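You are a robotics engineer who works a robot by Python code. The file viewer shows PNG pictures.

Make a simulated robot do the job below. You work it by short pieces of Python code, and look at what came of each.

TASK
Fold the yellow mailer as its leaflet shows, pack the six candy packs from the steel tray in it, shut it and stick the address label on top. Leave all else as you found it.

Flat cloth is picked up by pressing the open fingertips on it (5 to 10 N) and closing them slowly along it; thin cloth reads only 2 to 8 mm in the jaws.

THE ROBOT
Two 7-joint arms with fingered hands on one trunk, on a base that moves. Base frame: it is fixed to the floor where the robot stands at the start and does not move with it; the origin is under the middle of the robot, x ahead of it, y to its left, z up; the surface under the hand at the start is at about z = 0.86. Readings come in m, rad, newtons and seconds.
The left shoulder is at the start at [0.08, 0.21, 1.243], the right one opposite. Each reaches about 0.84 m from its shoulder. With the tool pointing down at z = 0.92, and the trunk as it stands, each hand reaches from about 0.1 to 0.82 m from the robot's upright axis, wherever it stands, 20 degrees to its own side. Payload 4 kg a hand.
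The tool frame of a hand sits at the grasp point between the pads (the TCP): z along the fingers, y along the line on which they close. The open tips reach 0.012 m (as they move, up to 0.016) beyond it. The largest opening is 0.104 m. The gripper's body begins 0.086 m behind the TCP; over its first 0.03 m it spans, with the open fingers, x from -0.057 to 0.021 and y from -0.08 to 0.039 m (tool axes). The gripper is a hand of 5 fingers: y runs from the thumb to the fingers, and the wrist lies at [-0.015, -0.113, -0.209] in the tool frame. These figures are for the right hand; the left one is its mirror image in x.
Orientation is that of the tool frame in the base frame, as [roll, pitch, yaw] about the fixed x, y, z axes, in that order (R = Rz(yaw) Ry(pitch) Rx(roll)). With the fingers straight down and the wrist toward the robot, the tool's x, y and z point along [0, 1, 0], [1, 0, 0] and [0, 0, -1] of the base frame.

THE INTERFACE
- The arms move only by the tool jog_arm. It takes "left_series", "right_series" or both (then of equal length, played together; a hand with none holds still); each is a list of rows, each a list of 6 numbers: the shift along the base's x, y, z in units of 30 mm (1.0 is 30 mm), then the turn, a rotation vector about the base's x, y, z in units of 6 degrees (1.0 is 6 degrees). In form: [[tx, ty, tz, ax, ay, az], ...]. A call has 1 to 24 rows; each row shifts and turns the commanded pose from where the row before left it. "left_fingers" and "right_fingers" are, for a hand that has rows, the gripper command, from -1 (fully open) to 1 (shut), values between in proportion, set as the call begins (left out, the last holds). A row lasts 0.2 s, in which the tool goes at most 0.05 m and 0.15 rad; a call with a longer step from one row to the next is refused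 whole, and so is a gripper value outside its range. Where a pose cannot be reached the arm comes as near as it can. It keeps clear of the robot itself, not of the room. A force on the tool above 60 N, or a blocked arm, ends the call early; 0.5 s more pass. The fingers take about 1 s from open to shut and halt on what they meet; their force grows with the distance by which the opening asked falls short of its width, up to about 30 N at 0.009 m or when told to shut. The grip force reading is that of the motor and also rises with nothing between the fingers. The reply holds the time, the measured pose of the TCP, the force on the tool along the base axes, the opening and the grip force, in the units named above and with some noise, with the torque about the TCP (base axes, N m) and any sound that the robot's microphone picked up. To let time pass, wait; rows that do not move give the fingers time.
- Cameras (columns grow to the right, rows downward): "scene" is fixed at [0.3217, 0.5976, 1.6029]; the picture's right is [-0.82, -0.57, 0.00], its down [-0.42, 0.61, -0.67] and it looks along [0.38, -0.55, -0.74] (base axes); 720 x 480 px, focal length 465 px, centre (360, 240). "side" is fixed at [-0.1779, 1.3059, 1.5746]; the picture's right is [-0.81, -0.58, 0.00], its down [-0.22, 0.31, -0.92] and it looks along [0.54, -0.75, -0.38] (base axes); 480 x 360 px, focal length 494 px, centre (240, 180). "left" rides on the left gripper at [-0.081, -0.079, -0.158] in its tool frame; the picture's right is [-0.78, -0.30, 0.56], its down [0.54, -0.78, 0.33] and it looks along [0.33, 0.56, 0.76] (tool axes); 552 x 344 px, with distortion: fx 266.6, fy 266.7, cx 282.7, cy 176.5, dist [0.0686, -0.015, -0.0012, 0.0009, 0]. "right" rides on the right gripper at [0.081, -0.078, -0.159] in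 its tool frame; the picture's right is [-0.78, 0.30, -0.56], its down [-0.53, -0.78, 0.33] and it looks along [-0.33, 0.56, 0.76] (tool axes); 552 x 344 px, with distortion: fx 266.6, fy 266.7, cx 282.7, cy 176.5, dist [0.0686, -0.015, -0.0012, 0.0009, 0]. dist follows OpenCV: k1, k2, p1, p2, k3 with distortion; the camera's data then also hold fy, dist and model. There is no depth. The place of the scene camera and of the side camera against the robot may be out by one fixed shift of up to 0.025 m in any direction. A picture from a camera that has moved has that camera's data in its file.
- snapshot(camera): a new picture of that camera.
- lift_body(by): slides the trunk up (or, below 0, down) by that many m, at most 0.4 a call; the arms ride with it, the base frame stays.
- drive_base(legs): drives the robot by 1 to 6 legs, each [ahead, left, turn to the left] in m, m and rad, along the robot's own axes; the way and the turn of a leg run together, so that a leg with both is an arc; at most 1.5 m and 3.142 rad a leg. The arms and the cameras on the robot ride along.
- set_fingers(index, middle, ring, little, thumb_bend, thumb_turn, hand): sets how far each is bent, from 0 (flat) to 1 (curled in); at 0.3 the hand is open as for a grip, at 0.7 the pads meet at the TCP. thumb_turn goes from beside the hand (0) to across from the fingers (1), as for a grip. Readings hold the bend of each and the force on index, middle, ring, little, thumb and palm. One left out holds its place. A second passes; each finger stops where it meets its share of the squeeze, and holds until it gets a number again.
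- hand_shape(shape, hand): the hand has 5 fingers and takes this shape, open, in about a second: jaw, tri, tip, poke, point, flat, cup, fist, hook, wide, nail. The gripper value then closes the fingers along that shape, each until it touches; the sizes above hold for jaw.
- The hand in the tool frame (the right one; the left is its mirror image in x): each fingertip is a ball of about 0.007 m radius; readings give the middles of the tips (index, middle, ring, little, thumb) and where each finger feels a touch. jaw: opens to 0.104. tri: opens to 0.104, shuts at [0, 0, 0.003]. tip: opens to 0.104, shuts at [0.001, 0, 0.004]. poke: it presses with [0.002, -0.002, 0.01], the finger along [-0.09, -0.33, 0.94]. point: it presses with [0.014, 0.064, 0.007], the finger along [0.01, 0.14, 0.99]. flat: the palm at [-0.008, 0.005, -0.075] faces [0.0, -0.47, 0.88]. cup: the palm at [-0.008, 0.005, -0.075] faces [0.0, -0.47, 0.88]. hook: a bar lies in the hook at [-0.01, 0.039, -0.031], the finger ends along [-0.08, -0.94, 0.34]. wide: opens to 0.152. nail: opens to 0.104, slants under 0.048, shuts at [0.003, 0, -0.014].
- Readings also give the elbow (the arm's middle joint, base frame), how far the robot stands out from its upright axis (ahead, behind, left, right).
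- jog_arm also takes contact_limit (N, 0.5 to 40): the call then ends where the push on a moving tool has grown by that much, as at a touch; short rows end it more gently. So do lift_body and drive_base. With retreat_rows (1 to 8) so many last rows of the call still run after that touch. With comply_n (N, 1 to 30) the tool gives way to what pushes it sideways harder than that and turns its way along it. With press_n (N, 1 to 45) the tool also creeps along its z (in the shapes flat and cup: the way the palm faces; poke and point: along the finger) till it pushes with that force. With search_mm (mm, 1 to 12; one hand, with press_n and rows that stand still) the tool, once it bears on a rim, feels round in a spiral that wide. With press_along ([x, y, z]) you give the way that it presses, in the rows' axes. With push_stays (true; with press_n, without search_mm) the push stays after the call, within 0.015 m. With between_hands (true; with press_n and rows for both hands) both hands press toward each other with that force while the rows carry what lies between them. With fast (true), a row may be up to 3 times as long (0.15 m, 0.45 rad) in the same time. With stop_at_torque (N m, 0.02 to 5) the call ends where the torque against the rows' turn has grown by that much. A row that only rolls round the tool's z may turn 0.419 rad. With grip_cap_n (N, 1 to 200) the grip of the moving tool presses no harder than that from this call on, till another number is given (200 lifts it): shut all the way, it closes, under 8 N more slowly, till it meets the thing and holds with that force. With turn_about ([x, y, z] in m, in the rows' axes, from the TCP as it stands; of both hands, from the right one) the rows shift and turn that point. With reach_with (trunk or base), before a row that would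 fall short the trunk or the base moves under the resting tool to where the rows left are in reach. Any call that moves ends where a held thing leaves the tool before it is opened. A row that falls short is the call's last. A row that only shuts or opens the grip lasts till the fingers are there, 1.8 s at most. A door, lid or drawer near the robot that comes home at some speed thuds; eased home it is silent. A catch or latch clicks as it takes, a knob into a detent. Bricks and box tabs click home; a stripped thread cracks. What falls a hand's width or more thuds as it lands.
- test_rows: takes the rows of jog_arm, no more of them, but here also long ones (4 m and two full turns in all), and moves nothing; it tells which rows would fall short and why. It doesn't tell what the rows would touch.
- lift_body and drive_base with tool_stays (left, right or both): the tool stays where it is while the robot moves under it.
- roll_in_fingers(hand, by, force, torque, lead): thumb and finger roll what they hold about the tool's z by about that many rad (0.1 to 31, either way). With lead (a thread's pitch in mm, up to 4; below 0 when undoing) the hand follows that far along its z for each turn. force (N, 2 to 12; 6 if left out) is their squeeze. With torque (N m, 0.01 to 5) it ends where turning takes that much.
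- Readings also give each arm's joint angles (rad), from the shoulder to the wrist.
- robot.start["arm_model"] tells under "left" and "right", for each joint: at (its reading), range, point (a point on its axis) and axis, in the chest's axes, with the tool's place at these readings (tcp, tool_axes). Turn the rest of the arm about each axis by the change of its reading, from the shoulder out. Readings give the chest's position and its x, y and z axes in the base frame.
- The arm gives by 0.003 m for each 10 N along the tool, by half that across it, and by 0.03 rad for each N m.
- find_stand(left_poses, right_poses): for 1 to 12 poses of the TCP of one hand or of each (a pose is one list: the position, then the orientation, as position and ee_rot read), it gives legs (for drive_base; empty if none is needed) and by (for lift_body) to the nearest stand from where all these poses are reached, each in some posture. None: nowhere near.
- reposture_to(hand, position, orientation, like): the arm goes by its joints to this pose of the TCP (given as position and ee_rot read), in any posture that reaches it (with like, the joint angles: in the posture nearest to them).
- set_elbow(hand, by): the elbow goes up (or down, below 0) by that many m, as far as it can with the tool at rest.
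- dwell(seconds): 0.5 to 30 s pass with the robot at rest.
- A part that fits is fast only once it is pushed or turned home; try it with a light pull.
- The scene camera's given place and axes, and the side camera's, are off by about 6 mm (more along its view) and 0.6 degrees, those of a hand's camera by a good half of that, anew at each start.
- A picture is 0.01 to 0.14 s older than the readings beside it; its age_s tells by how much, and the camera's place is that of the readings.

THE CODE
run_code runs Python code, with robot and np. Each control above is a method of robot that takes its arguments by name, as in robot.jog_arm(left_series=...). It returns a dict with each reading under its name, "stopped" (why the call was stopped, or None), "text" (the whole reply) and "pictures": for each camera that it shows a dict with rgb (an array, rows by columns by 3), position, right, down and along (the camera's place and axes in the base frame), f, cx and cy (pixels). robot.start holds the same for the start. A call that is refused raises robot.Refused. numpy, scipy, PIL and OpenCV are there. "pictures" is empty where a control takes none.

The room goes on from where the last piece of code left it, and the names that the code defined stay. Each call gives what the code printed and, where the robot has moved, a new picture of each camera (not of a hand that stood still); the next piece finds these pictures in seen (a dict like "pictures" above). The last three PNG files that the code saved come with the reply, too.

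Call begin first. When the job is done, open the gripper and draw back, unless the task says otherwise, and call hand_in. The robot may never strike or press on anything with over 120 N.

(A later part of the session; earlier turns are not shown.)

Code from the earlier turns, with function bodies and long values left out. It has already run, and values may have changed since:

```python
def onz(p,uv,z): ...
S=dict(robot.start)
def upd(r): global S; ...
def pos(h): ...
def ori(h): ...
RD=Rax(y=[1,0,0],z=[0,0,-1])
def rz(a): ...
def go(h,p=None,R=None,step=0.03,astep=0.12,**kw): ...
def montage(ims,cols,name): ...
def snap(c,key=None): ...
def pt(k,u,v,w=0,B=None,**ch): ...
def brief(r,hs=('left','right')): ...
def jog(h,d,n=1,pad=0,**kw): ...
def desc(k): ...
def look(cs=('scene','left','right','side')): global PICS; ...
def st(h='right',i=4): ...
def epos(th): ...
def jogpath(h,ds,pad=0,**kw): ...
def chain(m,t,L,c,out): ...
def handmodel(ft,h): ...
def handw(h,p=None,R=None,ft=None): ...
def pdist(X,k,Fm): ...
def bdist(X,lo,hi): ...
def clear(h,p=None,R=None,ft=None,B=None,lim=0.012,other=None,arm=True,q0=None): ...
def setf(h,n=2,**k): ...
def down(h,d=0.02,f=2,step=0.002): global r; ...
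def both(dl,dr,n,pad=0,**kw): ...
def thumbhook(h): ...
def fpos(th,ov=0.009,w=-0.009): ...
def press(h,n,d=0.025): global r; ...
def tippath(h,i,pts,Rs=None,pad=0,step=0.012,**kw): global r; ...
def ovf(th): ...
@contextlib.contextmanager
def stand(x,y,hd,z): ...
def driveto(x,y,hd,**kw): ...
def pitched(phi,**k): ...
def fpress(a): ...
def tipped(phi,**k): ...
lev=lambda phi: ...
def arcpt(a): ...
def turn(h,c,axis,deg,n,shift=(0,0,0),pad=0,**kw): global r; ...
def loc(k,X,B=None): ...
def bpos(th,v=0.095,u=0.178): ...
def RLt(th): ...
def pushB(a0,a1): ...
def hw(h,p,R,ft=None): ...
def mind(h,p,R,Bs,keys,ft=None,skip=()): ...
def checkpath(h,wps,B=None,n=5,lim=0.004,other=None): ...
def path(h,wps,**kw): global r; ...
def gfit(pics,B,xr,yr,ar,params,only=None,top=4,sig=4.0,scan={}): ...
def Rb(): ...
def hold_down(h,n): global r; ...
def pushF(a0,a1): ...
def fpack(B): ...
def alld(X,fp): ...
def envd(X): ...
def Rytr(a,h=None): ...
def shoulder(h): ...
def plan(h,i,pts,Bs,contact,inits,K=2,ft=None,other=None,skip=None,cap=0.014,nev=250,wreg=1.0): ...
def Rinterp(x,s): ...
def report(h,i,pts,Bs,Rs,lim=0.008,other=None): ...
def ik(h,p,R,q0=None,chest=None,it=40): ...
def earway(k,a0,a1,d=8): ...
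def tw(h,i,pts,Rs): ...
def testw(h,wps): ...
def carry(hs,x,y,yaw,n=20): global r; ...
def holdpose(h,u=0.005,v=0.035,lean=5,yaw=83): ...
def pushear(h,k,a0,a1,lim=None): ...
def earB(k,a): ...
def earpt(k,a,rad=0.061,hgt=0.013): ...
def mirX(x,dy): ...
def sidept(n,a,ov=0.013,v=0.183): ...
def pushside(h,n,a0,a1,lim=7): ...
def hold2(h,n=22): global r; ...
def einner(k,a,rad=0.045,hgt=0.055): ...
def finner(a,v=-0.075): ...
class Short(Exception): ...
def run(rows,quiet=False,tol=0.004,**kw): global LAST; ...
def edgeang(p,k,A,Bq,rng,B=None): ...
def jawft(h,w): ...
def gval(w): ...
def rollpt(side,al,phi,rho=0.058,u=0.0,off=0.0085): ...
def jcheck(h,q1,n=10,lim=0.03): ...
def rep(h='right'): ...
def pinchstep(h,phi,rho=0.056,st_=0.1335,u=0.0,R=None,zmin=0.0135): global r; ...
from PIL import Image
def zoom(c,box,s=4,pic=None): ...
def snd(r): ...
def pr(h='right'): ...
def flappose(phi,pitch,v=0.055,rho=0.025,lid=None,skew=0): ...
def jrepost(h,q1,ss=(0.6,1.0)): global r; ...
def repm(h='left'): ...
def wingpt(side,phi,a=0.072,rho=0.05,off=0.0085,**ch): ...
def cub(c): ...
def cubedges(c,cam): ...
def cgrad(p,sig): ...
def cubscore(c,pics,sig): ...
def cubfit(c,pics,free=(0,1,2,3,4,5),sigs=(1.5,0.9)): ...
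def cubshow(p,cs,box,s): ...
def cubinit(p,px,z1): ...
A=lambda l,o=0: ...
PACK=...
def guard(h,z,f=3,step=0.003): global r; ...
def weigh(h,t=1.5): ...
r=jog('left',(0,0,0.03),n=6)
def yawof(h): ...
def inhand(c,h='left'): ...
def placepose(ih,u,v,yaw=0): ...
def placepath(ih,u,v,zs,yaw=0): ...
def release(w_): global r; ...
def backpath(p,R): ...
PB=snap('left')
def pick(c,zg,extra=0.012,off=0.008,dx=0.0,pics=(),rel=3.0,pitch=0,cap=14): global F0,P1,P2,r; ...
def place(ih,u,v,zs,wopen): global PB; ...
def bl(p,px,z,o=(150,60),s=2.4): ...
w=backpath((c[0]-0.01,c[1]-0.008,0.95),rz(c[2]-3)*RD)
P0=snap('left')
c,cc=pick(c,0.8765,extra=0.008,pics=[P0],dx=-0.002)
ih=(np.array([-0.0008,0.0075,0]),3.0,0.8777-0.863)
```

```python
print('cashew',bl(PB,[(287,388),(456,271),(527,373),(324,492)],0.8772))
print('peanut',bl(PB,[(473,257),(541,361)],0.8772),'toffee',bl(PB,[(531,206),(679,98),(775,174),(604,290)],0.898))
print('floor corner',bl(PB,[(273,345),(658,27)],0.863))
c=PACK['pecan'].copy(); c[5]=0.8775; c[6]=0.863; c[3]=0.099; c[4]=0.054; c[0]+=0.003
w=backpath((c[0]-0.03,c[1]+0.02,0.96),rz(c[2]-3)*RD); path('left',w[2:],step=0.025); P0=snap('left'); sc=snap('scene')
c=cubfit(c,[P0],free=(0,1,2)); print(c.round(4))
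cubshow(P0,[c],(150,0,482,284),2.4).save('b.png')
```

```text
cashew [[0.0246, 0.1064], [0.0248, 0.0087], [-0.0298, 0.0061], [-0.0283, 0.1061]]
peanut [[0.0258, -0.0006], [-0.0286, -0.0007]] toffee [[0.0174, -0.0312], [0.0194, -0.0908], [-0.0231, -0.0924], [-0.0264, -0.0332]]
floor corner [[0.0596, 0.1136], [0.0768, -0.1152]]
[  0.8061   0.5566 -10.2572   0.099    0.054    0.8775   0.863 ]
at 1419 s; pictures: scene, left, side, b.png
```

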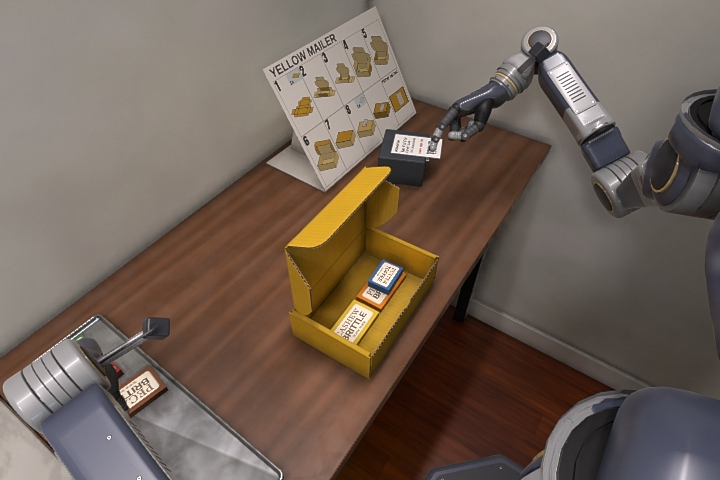

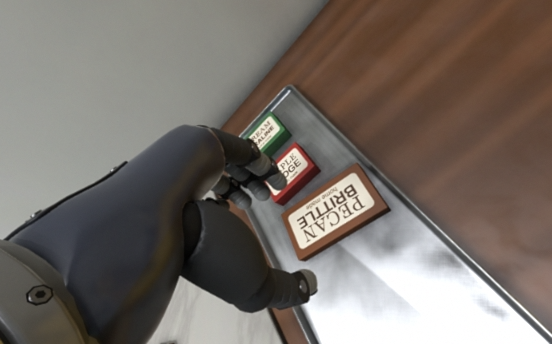

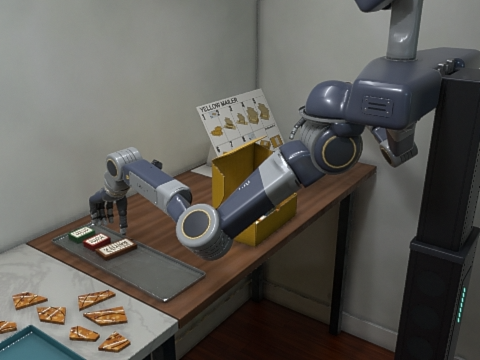

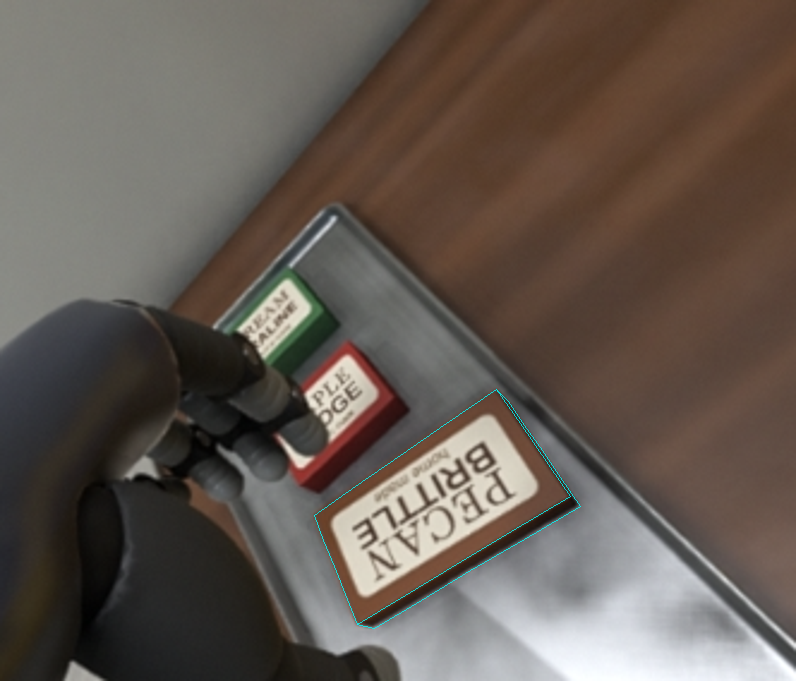

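```python
c,cc=pick(c,0.8765,extra=0.008,pics=[P0],dx=-0.002)
if cc is not None and 0.044<S['left_gripper_width']<0.054 and not r['stopped']:
    print(S['left_touch'])
    Image.open('a.png').save('b.png')
    ih=(np.array([-0.0008,0.0085,0]),3.0,pos('left')[2]-cc[6])
    ok=place(ih,-0.002,0.022,0.8772,0.062)
    zoom(None,(150,60,482,344),2.4,pic=PB).save('a.png')
```

```text
refit [  0.8065   0.5566 -10.0241   0.099    0.054    0.8775   0.863 ]
  z [0.8022 0.5486 0.8796] F [0.0, -0.1, 1.9] ff [0.1, 1.5, 0.0, 0.1, 0.1, 0.0] stopped in row 8 (left hand): the force on the tool changed by as much
F [-0.2, -1.0, -0.1] M [0.0, 0.0, -0.03] ff [7.4, 4.2, 1.9, 0.0, 13.6, 0.1] w 0.0487 | hold [-0.8, -0.2, 1.7] None
F [0.3, -0.6, -0.6] M [0.0, 0.04, 0.06] ff [7.2, 3.9, 1.8, 0.1, 13.2, 0.1] w 0.0485 | hold [0.2, 0.5, 0.7] None
weight [ 0.    0.08 -1.12]
held [ 0.8053  0.5577 -9.9096  0.099   0.054   0.9084  0.8939] [0.8035 0.5491 0.9103]
[[-0.0059, 0.0283, 0.0038], [0.011, 0.0261, 0.0042], [0.0273, 0.0263, 0.0039], None, [0.0006, -0.0285, 0.0031]]
  z [0.5986 0.1996 0.9043] F [-0.9, -0.1, 1.1] ff [7.5, 4.1, 1.4, 0.0, 13.4, 0.0] stopped in row 2 (left hand): the force on the tool changed by as much
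support z 0.8879
F [0.5, -0.7, -0.3] M [-0.02, 0.01, 0.02] ff [0.1, 0.0, 0.0, 0.0, 0.1, 0.0] w 0.0625 | hold [0.0, -0.4, 0.5] None
at 1444 s; pictures: scene, left, side, b.png, a.png
```

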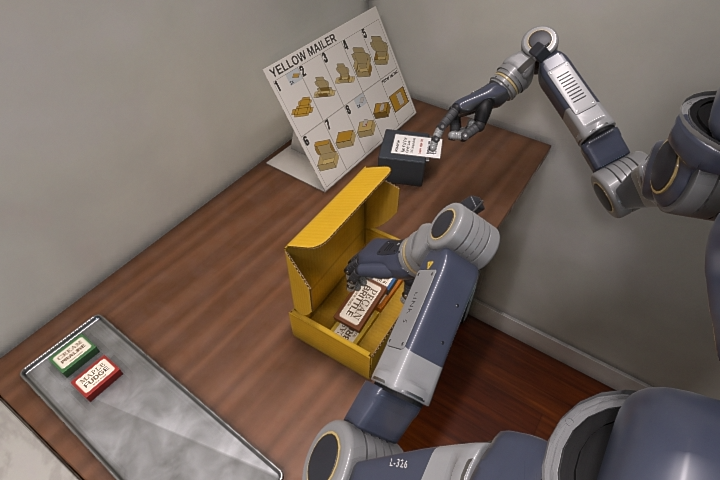

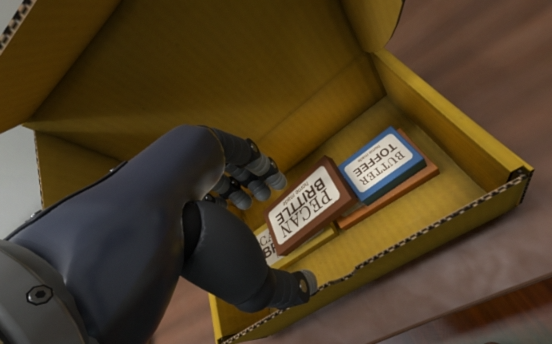

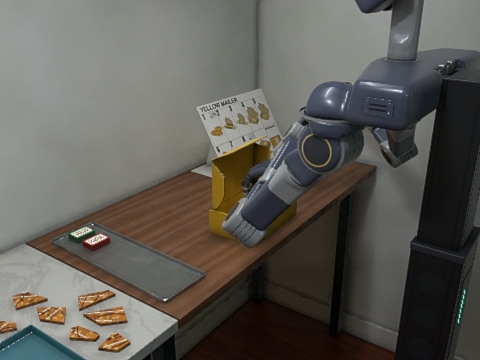

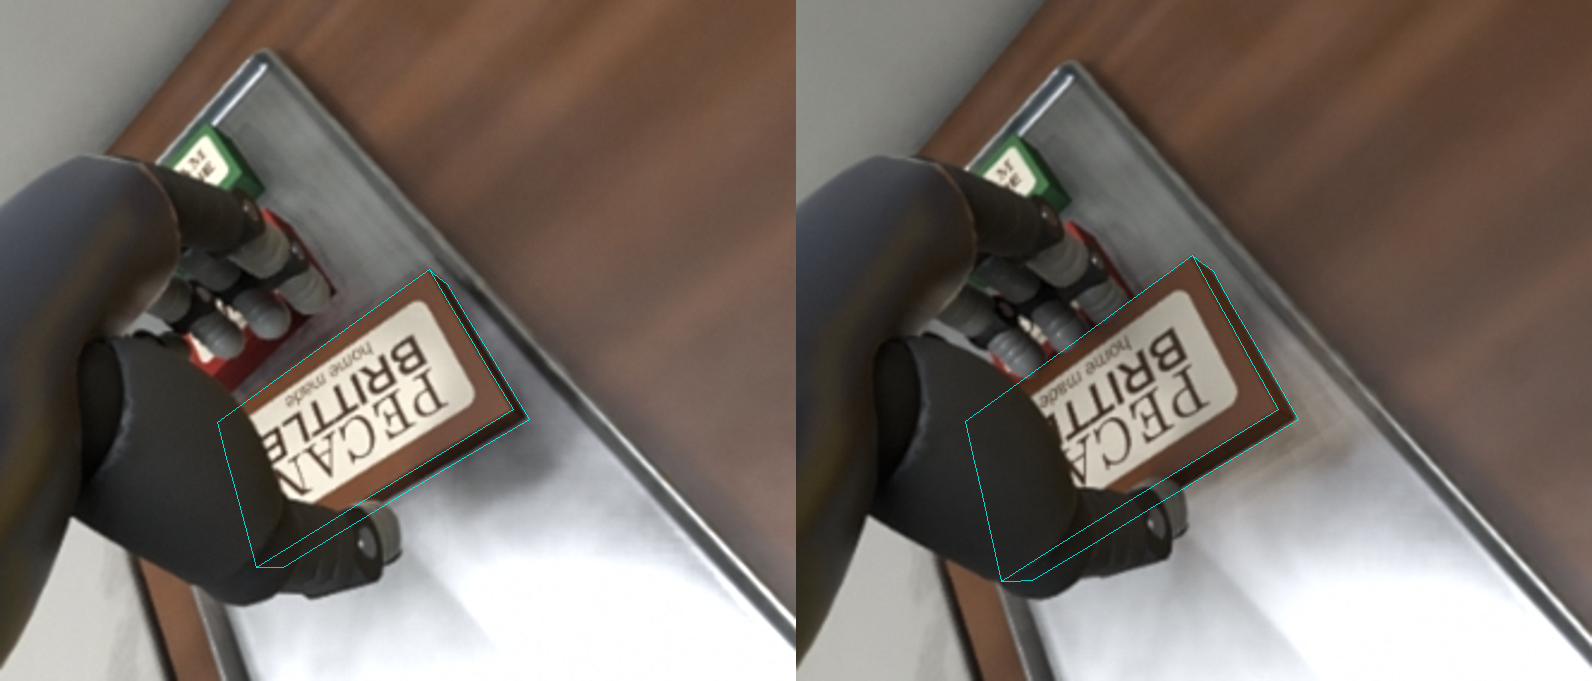

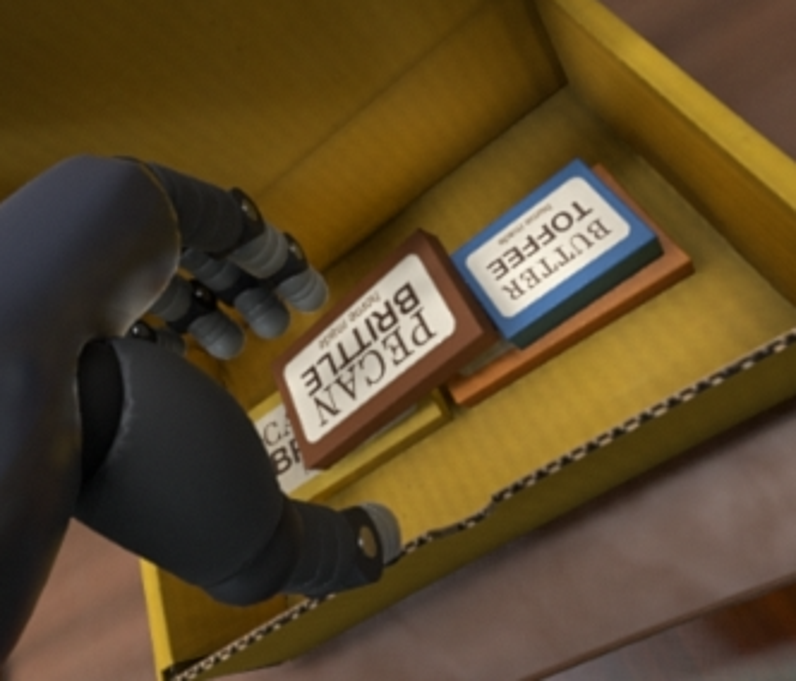

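```python
Rp=ori('left')
path('left',[(np.array([0.593,0.203,0.955]),Rp),(np.array([0.5975,0.203,0.915]),Rp)],step=0.012,left_fingers=gval(0.066))
guard('left',0.899,f=2.5,step=0.002)
r=jog('left',(0,0,0),n=9,left_fingers=1,grip_cap_n=5); repm()
r=jog('left',(0,0.010,0.002),n=4); repm()
guard('left',0.888,f=6,step=0.0015)
P1=snap('left'); PB=snap('right')
montage([zoom(None,(150,60,482,344),2.4,pic=P1),zoom(None,(80,60,280,260),3.4,pic=PB)],2,'a.png')
```

```text
z [0.5954 0.2046 0.9009] F [0.1, 0.4, -0.9] ff [0.0, 0.0, 0.1, 0.0, 0.0, 0.0] 
F [-0.1, -0.2, -0.1] M [0.01, -0.01, -0.01] ff [2.3, 2.1, 0.8, 0.0, 4.8, 0.0] w 0.0499 | hold [-0.2, -0.7, -0.2] None
F [-0.4, 0.3, 0.3] M [0.01, -0.04, 0.02] ff [2.2, 2.0, 0.5, 0.0, 4.7, 0.1] w 0.0499 | hold [-0.7, 0.2, 0.1] None
  z [0.5953 0.2163 0.8914] F [-0.6, -0.3, 0.1] ff [1.6, 2.0, 1.9, 0.1, 5.1, 0.0] stopped in row 10 (left hand): the force on the tool changed by as muc
at 1454 s; pictures: scene, left, side, a.png
```

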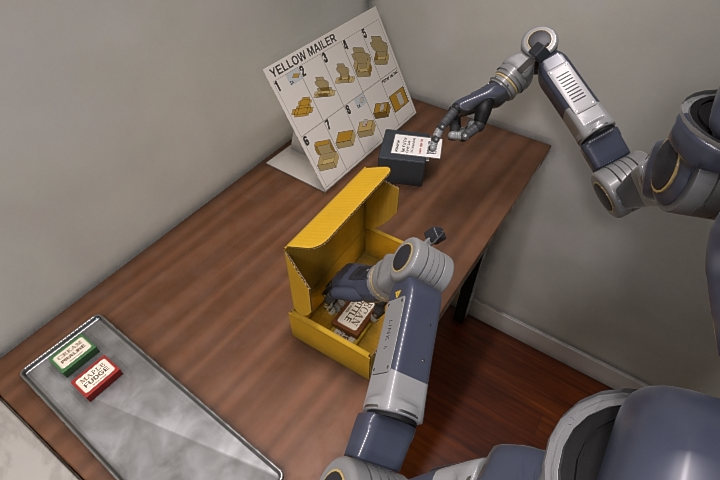

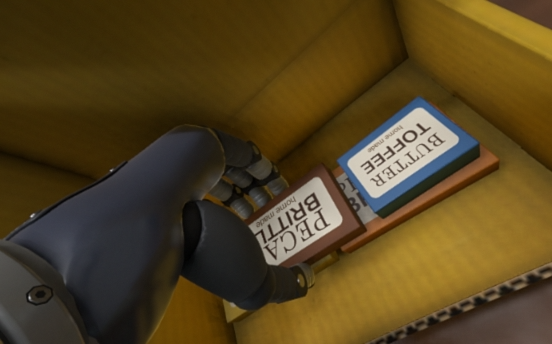

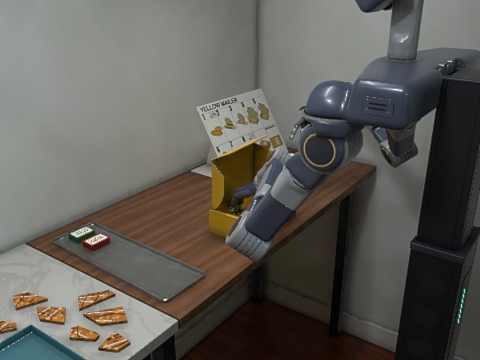

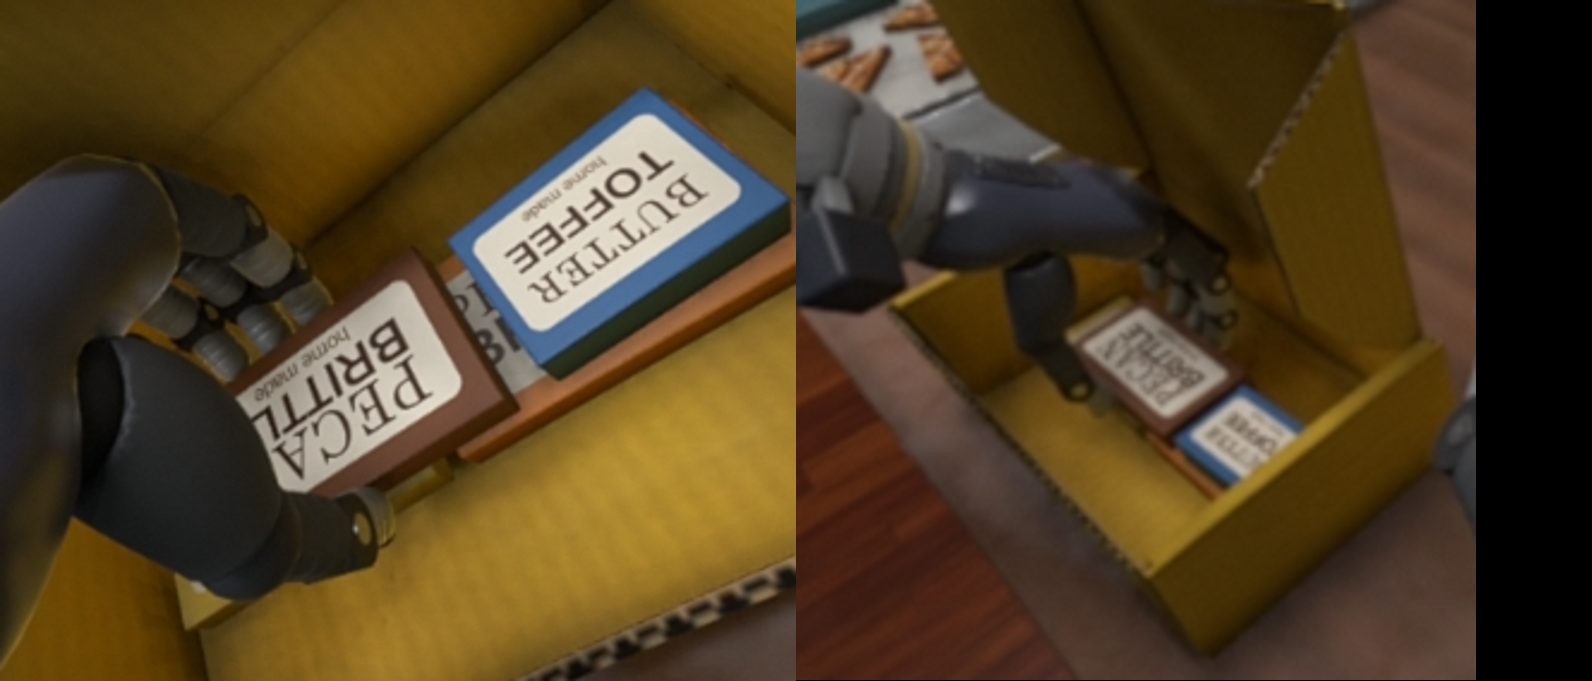

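```python
release(0.064); repm()
w=backpath((0.83,0.585,0.96),rz(-8)*RD); path('left',w[:2],step=0.012); PB=snap('left')
cp=cubfit([*pt('base',-0.002,0.033)[:2],2,0.099,0.054,0.8915,0.877],[PB],free=(0,1,2)); print(loc('base',np.r_[cp[:2],0.89]).round(4),cp[2])
testw('left',w[2:]); path('left',w[2:],step=0.025); P0=snap('left'); print(S['left_joint angles'])
sc=snap('scene')
c=cubfit([0.876,0.563,-6,0.060,0.043,0.884,0.863],[P0],free=(0,1,2)); print(c.round(4))
cg=cubfit([0.943,0.562,-7,0.060,0.043,0.884,0.863],[P0],free=(0,1,2)); print(cg.round(4))
montage([cubshow(PB,[cp],(150,60,482,344),2.4),cubshow(P0,[c,cg],(150,40,482,324),2.4)],2,'a.png')
```

```text
F [-1.2, 0.4, -0.1] M [0.0, 0.01, 0.01] ff [0.0, 0.1, 0.1, 0.0, 0.1, 0.0] w 0.064 | hold [-0.8, -0.4, 0.3] None
[-0.001   0.0359  0.0285] 2.7844977853682753
every row is in reach
[0.623, 1.094, -0.941, 0.888, 0.867, -1.037, -0.094]
[ 0.8796  0.5662 -1.3491  0.06    0.043   0.884   0.863 ]
[ 0.9362  0.5624 -0.8929  0.06    0.043   0.884   0.863 ]
at 1464 s; pictures: scene, left, side, a.png
```

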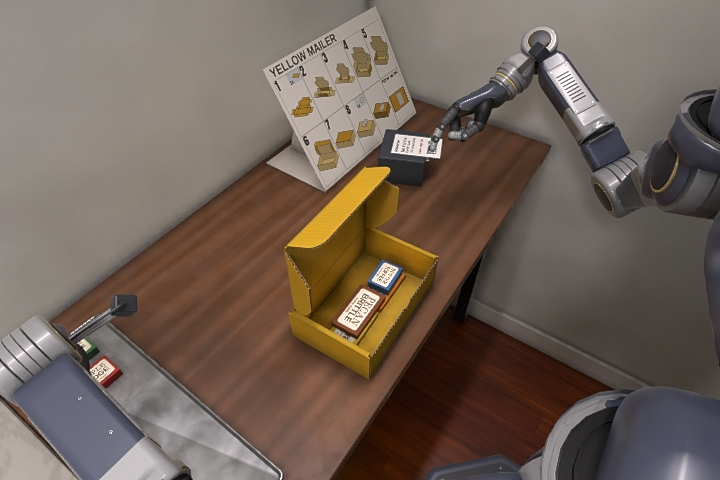

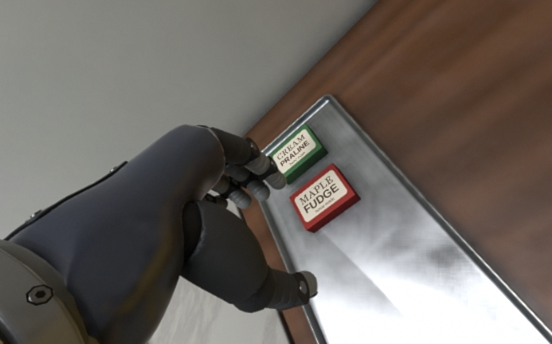

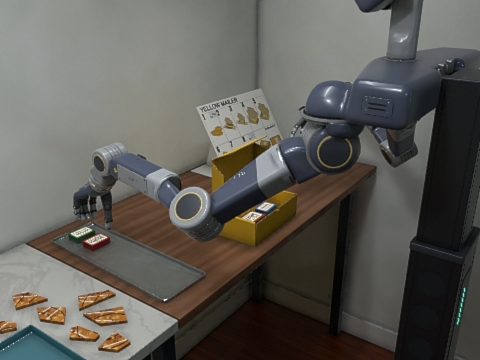

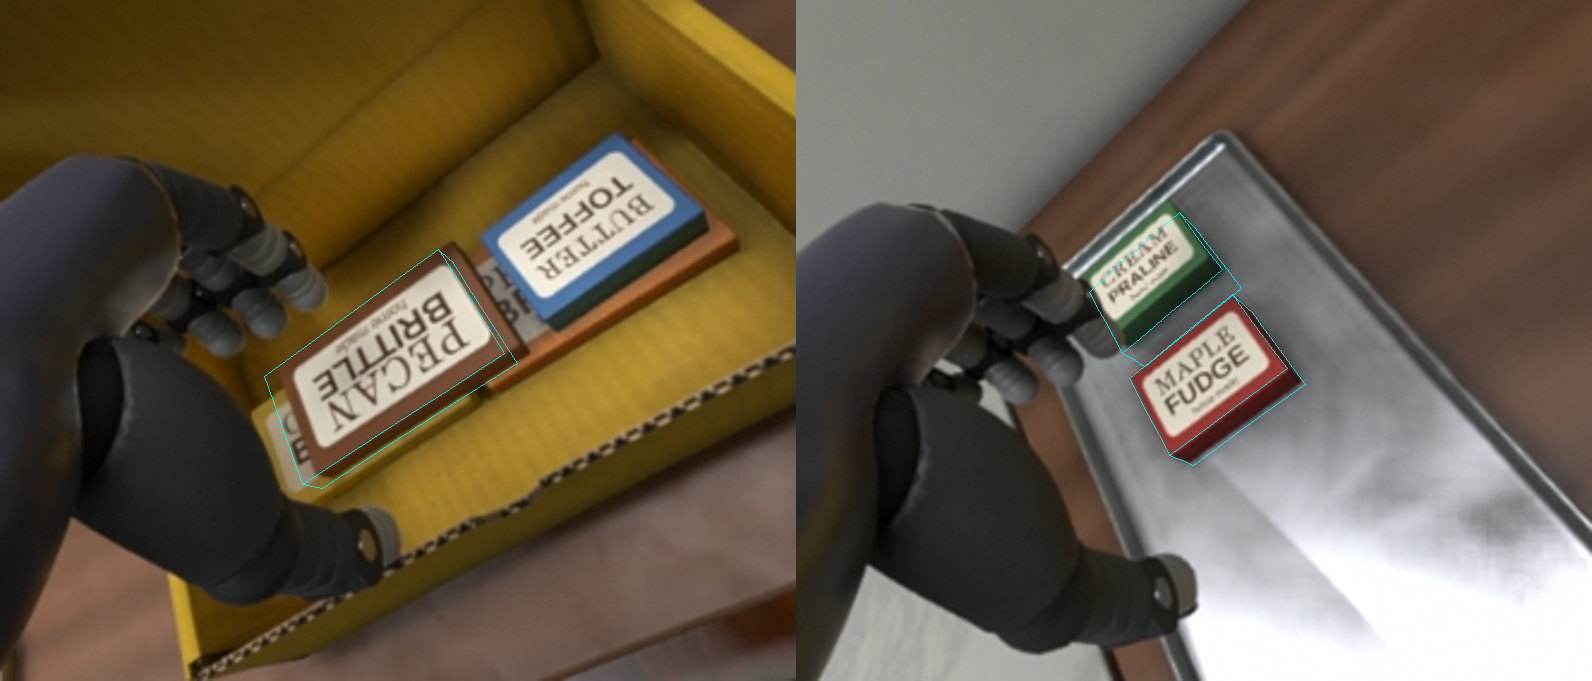

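```python
print('pecan',bl(PB,[(279,370),(450,241),(517,343),(315,470)],0.8915))
tc=np.array(bl(PB,[(479,235),(616,133),(706,208),(546,320)],0.898)); print('toffee',tc,tc.mean(0))
c,cc=pick(c,0.8795,extra=0.008,pics=[P0],dx=-0.002)
print(S['left_touch'],S['left_joint angles'])
```

```text
pecan [[0.0239, 0.0774], [0.0263, -0.0193], [-0.0267, -0.0196], [-0.0259, 0.0774]]
toffee [[ 0.0164 -0.0308]
 [ 0.0181 -0.0902]
 [-0.0247 -0.0931]
 [-0.028  -0.0331]] [-0.00455 -0.0618 ]
refit [ 0.8793  0.5663 -1.7322  0.06    0.043   0.884   0.863 ]
  z [0.8767 0.5595 0.8806] F [-0.4, 0.5, 0.9] ff [0.0, 0.7, 0.1, 0.1, 0.0, 0.1] stopped in row 10 (left hand): the force on the tool changed by as muc
F [-0.2, -0.9, -0.3] M [0.0, -0.02, 0.03] ff [7.2, 3.5, 2.3, 0.0, 13.0, 0.0] w 0.0391 | hold [0.3, -0.3, -0.3] None
F [0.8, 0.1, -1.0] M [-0.03, -0.01, -0.01] ff [7.1, 3.6, 2.1, 0.1, 12.9, 0.0] w 0.0391 | hold [0.5, 0.3, -0.5] None
weight [ 0.4   0.17 -0.8 ]
held [ 0.8803  0.5685 -5.4472  0.06    0.043   0.9148  0.8938] [0.8755 0.5578 0.9113]
[[-0.0065, 0.0217, 0.0039], [0.0108, 0.0217, 0.0044], [0.0288, 0.0219, -0.0004], None, [0.0014, -0.0233, 0.0031]] [0.387, 1.136, -0.89, 0.511, 0.845, -0.836, -0.099]
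at 1475 s; pictures: scene, left, side, a.png
```

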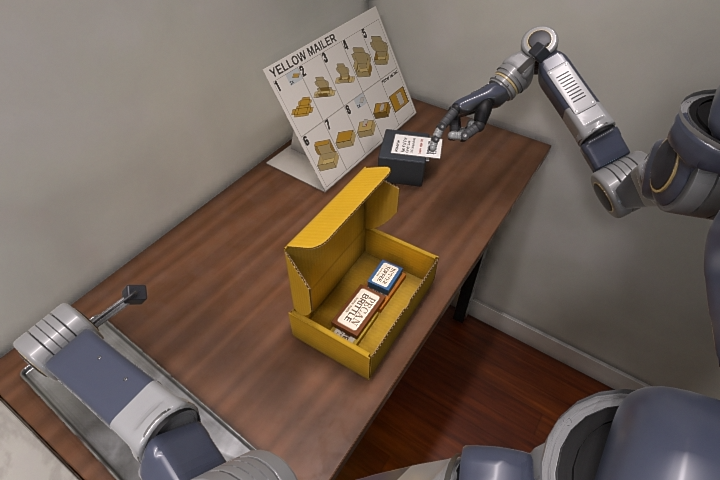

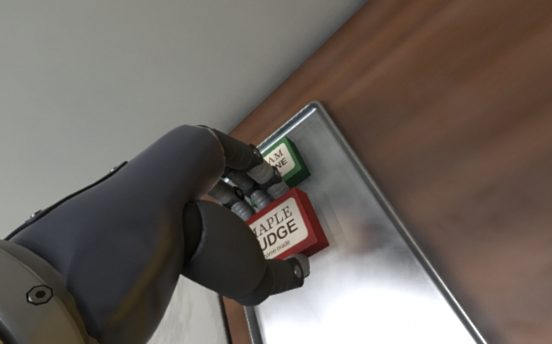

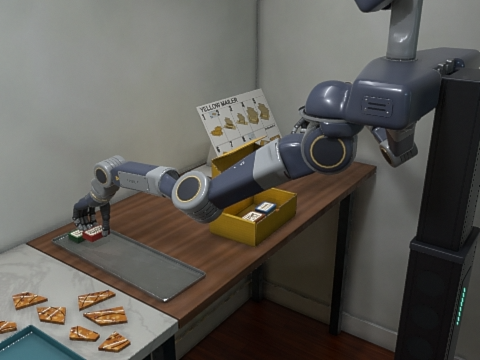

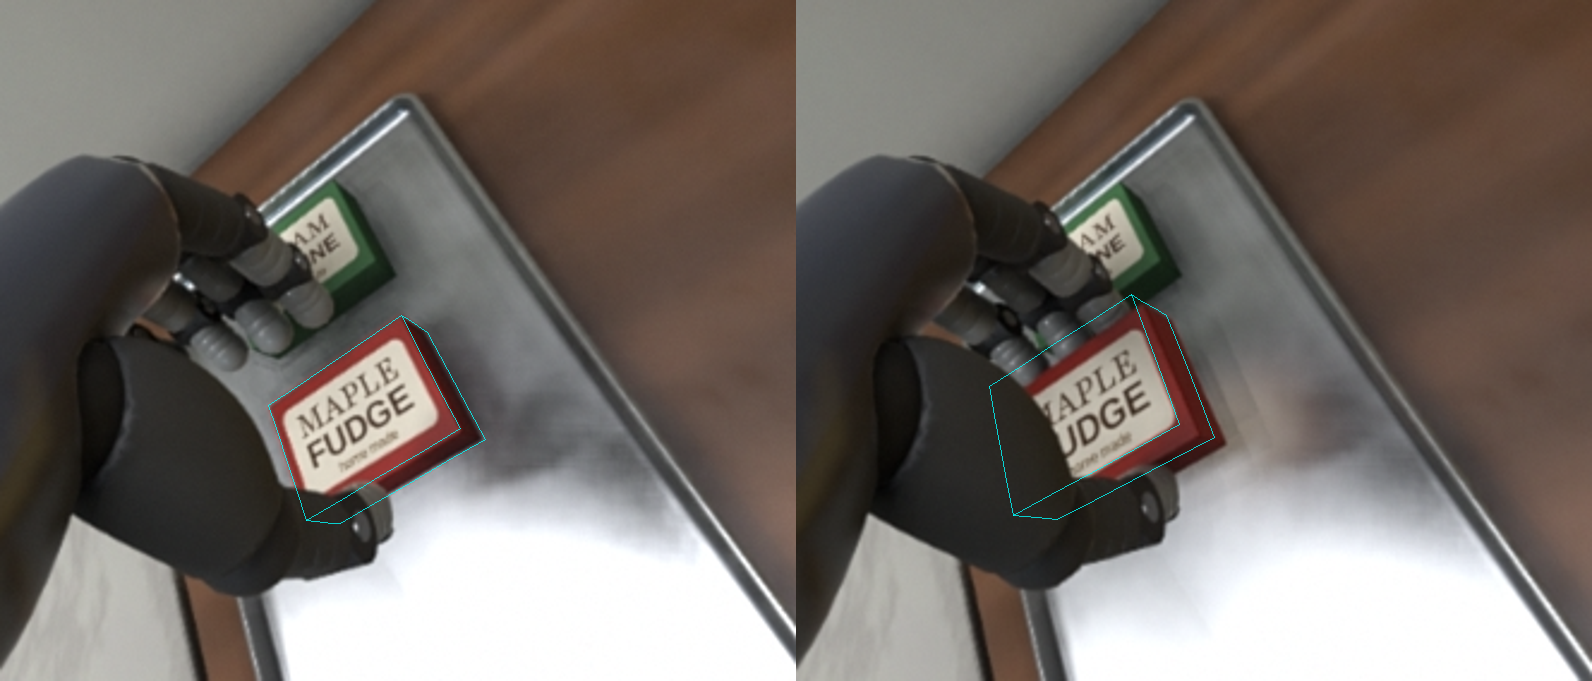

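```python
ih=(np.array([-0.0008,0.007,0]),3.0,0.8806-0.863)
ok=place(ih,-0.003,-0.065,0.898,0.054)
zoom(None,(150,60,482,344),2.4,pic=PB).save('a.png')
```

```text
z [0.5967 0.1176 0.9113] F [-0.2, -0.9, 0.6] ff [6.9, 4.4, 1.8, 0.0, 13.3, 0.0] stopped in row 7 (left hand): the force on the tool changed by as much
support z 0.8936999999999999
F [0.4, 0.0, 0.8] M [0.04, -0.01, -0.01] ff [0.0, 0.0, 0.0, 0.1, 0.0, 0.1] w 0.0535 | hold [-0.9, 0.3, -0.7] None
at 1492 s; pictures: scene, left, side, a.png
```

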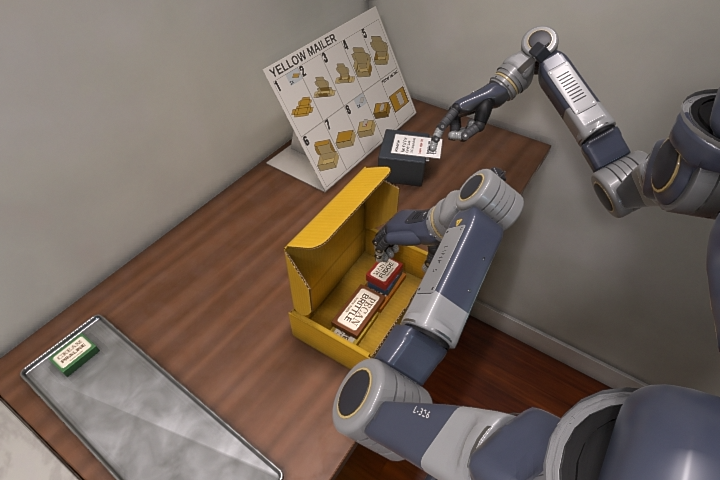

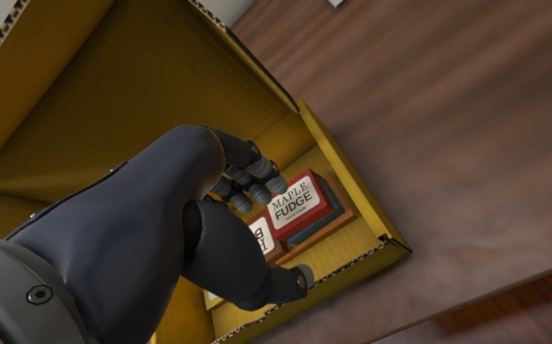

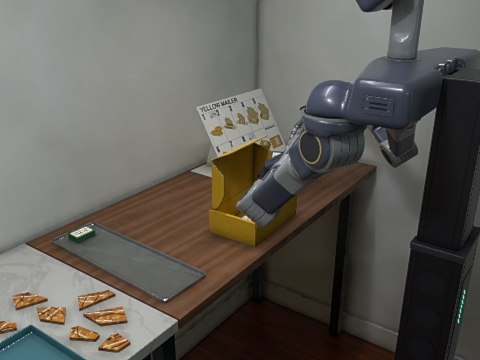

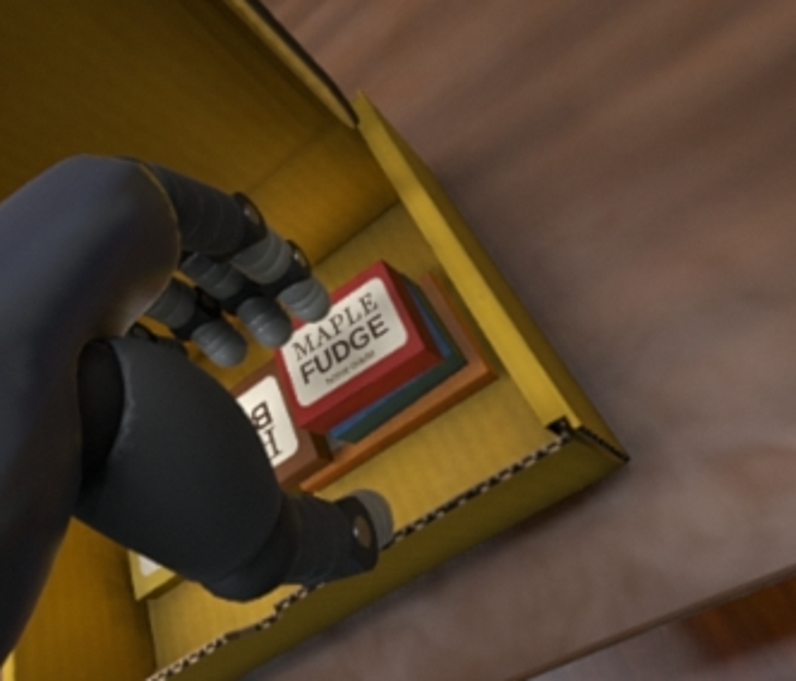

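```python
w=backpath((0.80,0.56,0.97),rz(-6)*RD); path('left',w[2:],step=0.025)
go('right',pos('right')+[-0.04,-0.04,0.04],quiet=True)
rr=driveto(0.18,0.31,0); rr=upd(robot.lift_body(by=-0.03)); print(S['chest position'],pos('left'),pos('right'),S['stands out'])
testw('left',[(np.array([0.945,0.556,0.915]),rz(-6)*RD),(np.array([0.945,0.556,0.88]),rz(-6)*RD)])
go('left',(0.89,0.59,0.95),rz(-6)*RD,step=0.02,quiet=True); P0=snap('left'); print(S['left_joint angles'])
cg=cubfit([0.947,0.563,-4,0.060,0.043,0.883,0.863],[P0],free=(0,1,2)); print(cg.round(4))
cubshow(P0,[cg],(150,40,482,324),2.4).save('a.png')
```

```text
stand [0.1839, 0.3036, -0.005] [0.1891, 0.3086, 1.2718] None
[0.1864, 0.3072, 1.2438] [0.8485 0.5954 0.9402] [ 0.5647 -0.0965  1.0712] [0.734, 0.27, 0.441, 0.654]
every row is in reach
[0.515, 1.112, -0.85, 0.86, 0.754, -1.086, -0.003]
[ 0.9539  0.5629 -1.7973  0.06    0.043   0.883   0.863 ]
at 1503 s; pictures: scene, right, left, side, a.png
```

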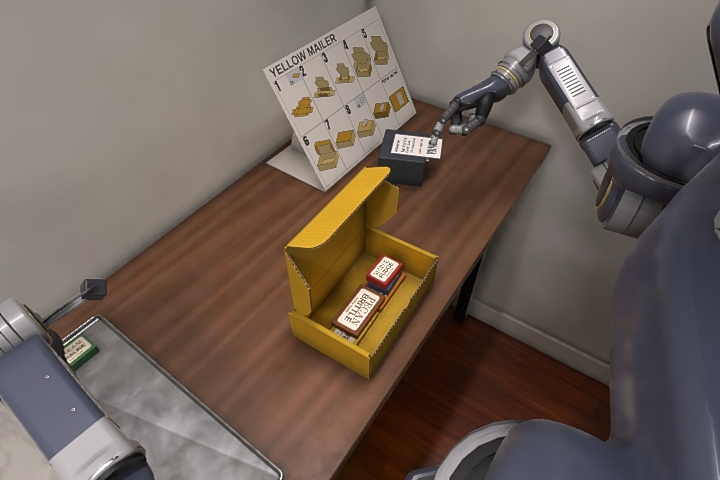

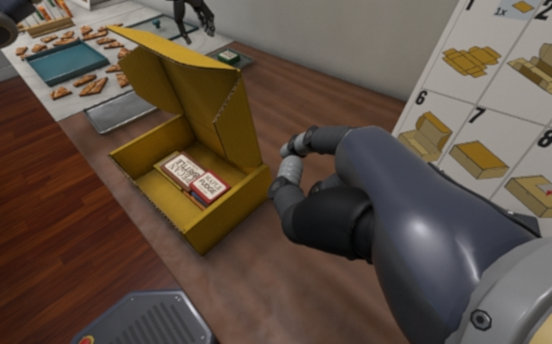

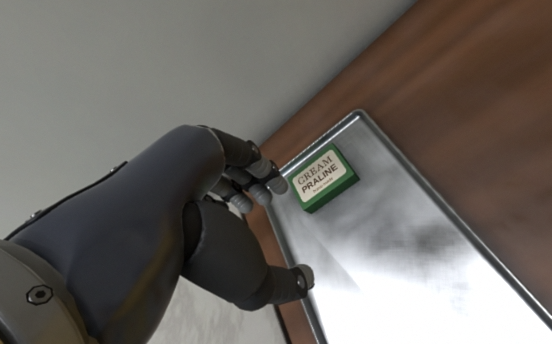

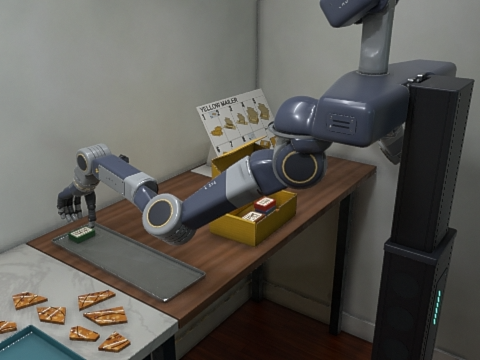

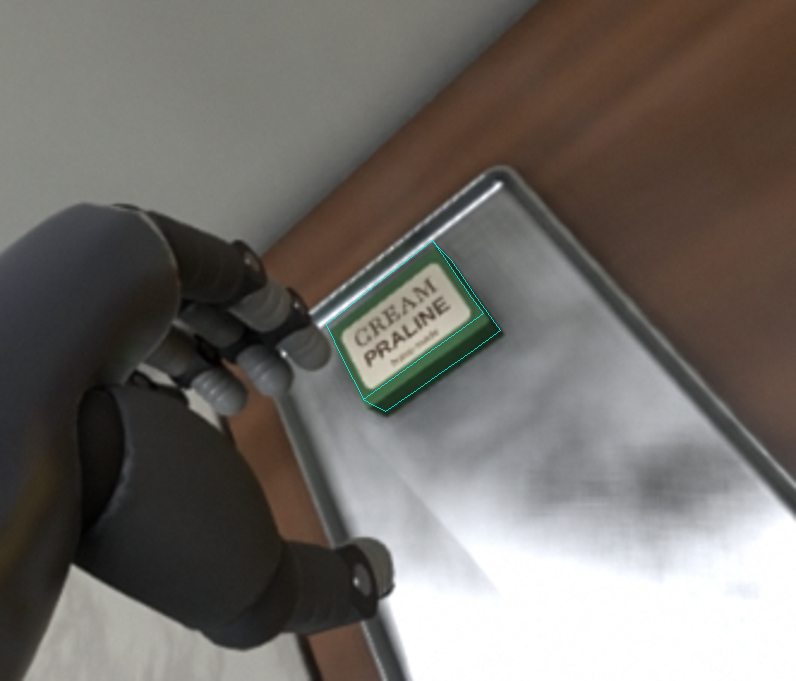

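```python
c,cc=pick(cg,0.8795,extra=0.009,pics=[P0],dx=-0.002)
print(S['left_touch'],S['left_joint angles'])
if cc is not None and S['left_gripper_width']>0.03:
    ih=(np.array([-0.0008,0.007,0]),3.0,pos('left')[2]-cc[6]); print(ih)
    go('left',(0.80,0.55,1.0),step=0.02,quiet=True); rr=upd(robot.lift_body(by=0.03)); rr=driveto(0.10,0.24,0); brief(rr)
```

```text
refit [ 0.9565  0.5627 -2.2127  0.06    0.043   0.883   0.863 ]
  z [0.9545 0.5556 0.8794] F [-0.7, 0.0, 0.4] ff [0.0, 0.5, 0.1, 0.0, 0.0, 0.1] 
F [-0.2, 0.2, -0.5] M [-0.01, 0.01, -0.03] ff [7.2, 3.9, 1.9, 0.1, 13.2, 0.1] w 0.0377 | hold [-0.1, 0.0, -0.4] None
F [-0.7, -1.0, -0.5] M [0.01, 0.01, -0.01] ff [7.2, 4.1, 2.1, 0.1, 13.5, 0.0] w 0.0371 | hold [-0.6, -0.6, -0.6] None
weight [-0.01  0.48 -0.3 ]
held [ 0.9541  0.5673 -1.3904  0.06    0.043   0.9124  0.8924] [0.9552 0.5557 0.9086]
[[-0.0063, 0.0218, 0.0042], [0.0099, 0.0208, 0.0032], [0.0268, 0.0187, 0.0002], None, [0.0012, -0.0236, 0.0036]] [0.183, 1.285, -0.747, 0.208, 0.829, -0.796, -0.18]
(array([-0.0008,  0.007 ,  0.    ]), 3.0, np.float64(0.016199999999999992))
stand [0.101, 0.2439, 0.005] [0.1021, 0.242, 1.2735] None
t 1520.3 stopped: None
  left [0.7144, 0.4866, 1.0324] [180.0, 0.0, 85.4] F [0.4, 0.0, -0.8] w 0.0366 ff [7.1, 4.0, 2.3, 0.1, 13.3, 0.0] elb [0.36, 0.62, 1.1]
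  right [0.4838, -0.1604, 1.1018] [174.5, -42.7, 122.2] F [-0.1, 0.2, -0.2] w 0.0002 ff [0.0, 0.1, 0.0, 0.0, 0.0, 0.0] elb [0.21, -0.22, 1.11]
   >> left_touch: [[-0.0061, 0.0218, 0.0036], [0.0111, 0.0211, 0.0038], [0.0279, 0.0186, 0.0004], -, [0.0015, -0.0228, 0.0025]]
at 1520 s; pictures: scene, right, left, side, a.png
```

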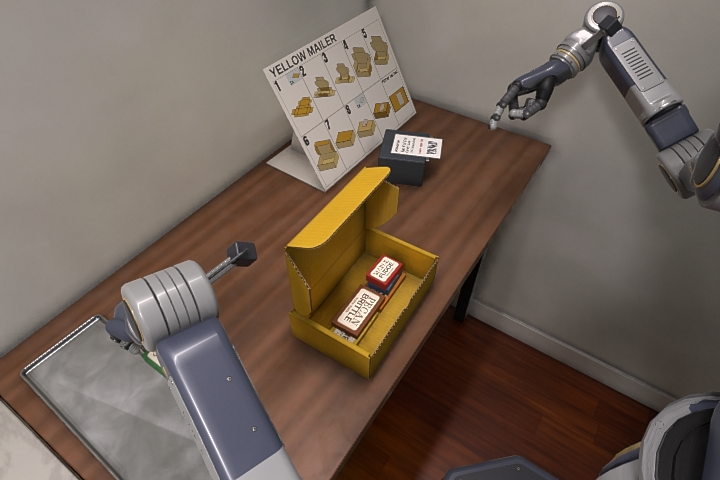

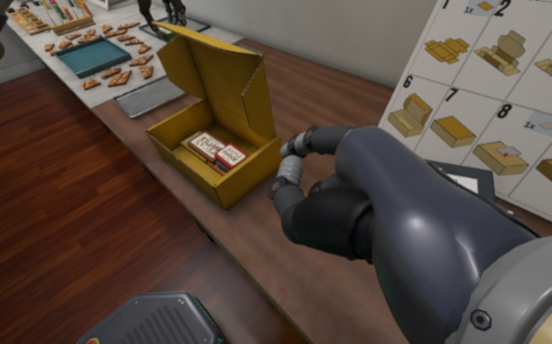

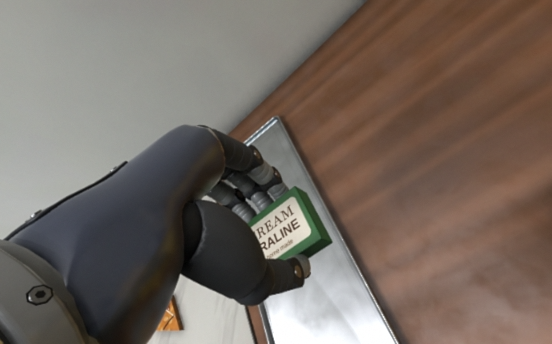

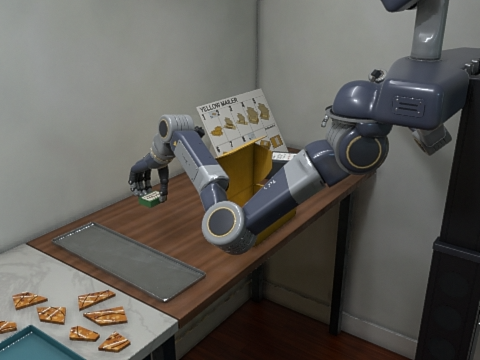

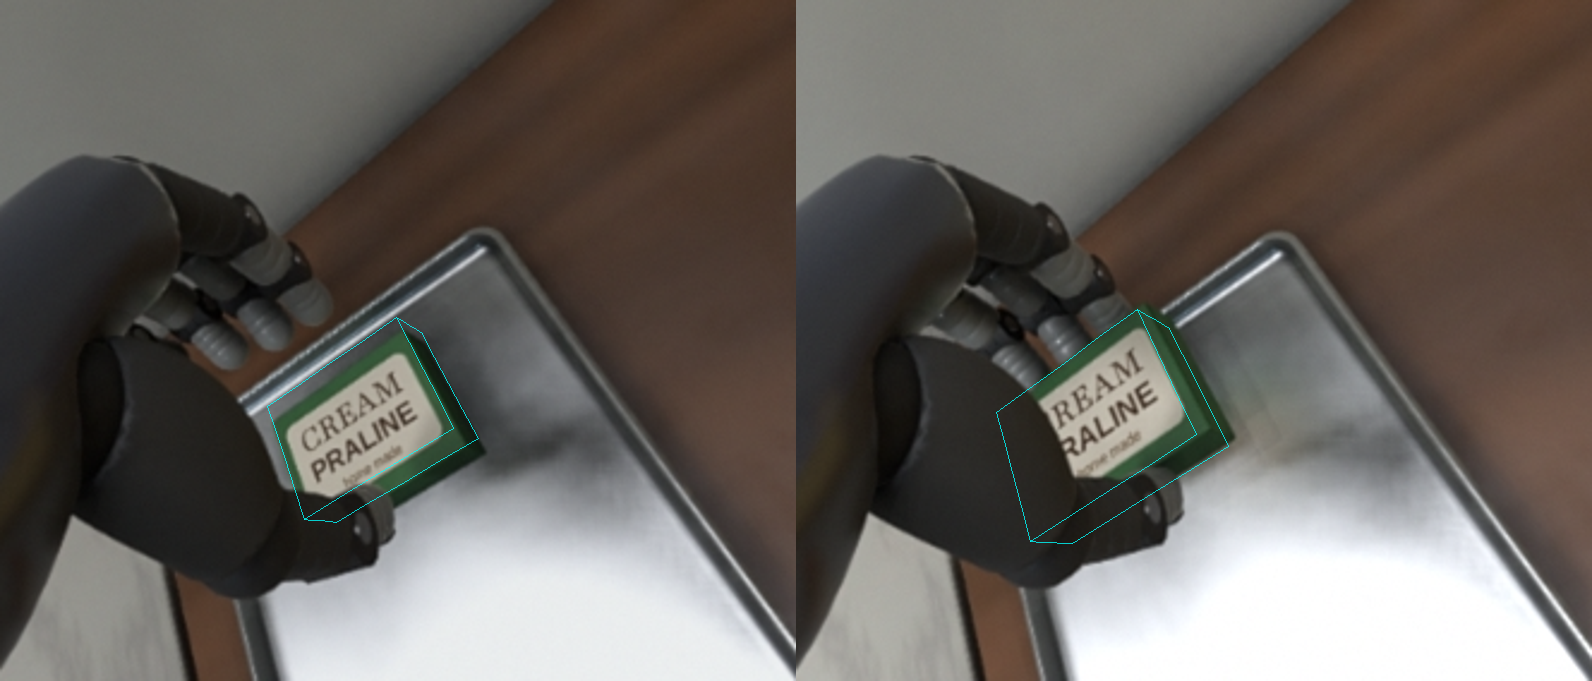

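```python
ok=place(ih,-0.002,0.028,0.8912,0.054)
look(); montage([zoom(None,(150,60,482,344),2.4,pic=PB),zoom('scene',(270,150,460,390),2.8)],2,'a.png')
```

```text
z [0.5961 0.2095 0.9072] F [0.1, -0.1, -0.1] ff [6.7, 4.6, 2.7, 0.1, 14.2, 0.0] stopped in row 7 (left hand): the force on the tool changed by as much
support z 0.891
F [0.1, 0.3, -0.3] M [0.01, -0.01, 0.03] ff [0.1, 0.0, 0.0, 0.0, 0.0, 0.0] w 0.0533 | hold [0.5, -0.2, -0.3] None
at 1534 s; pictures: scene, left, side, a.png
```

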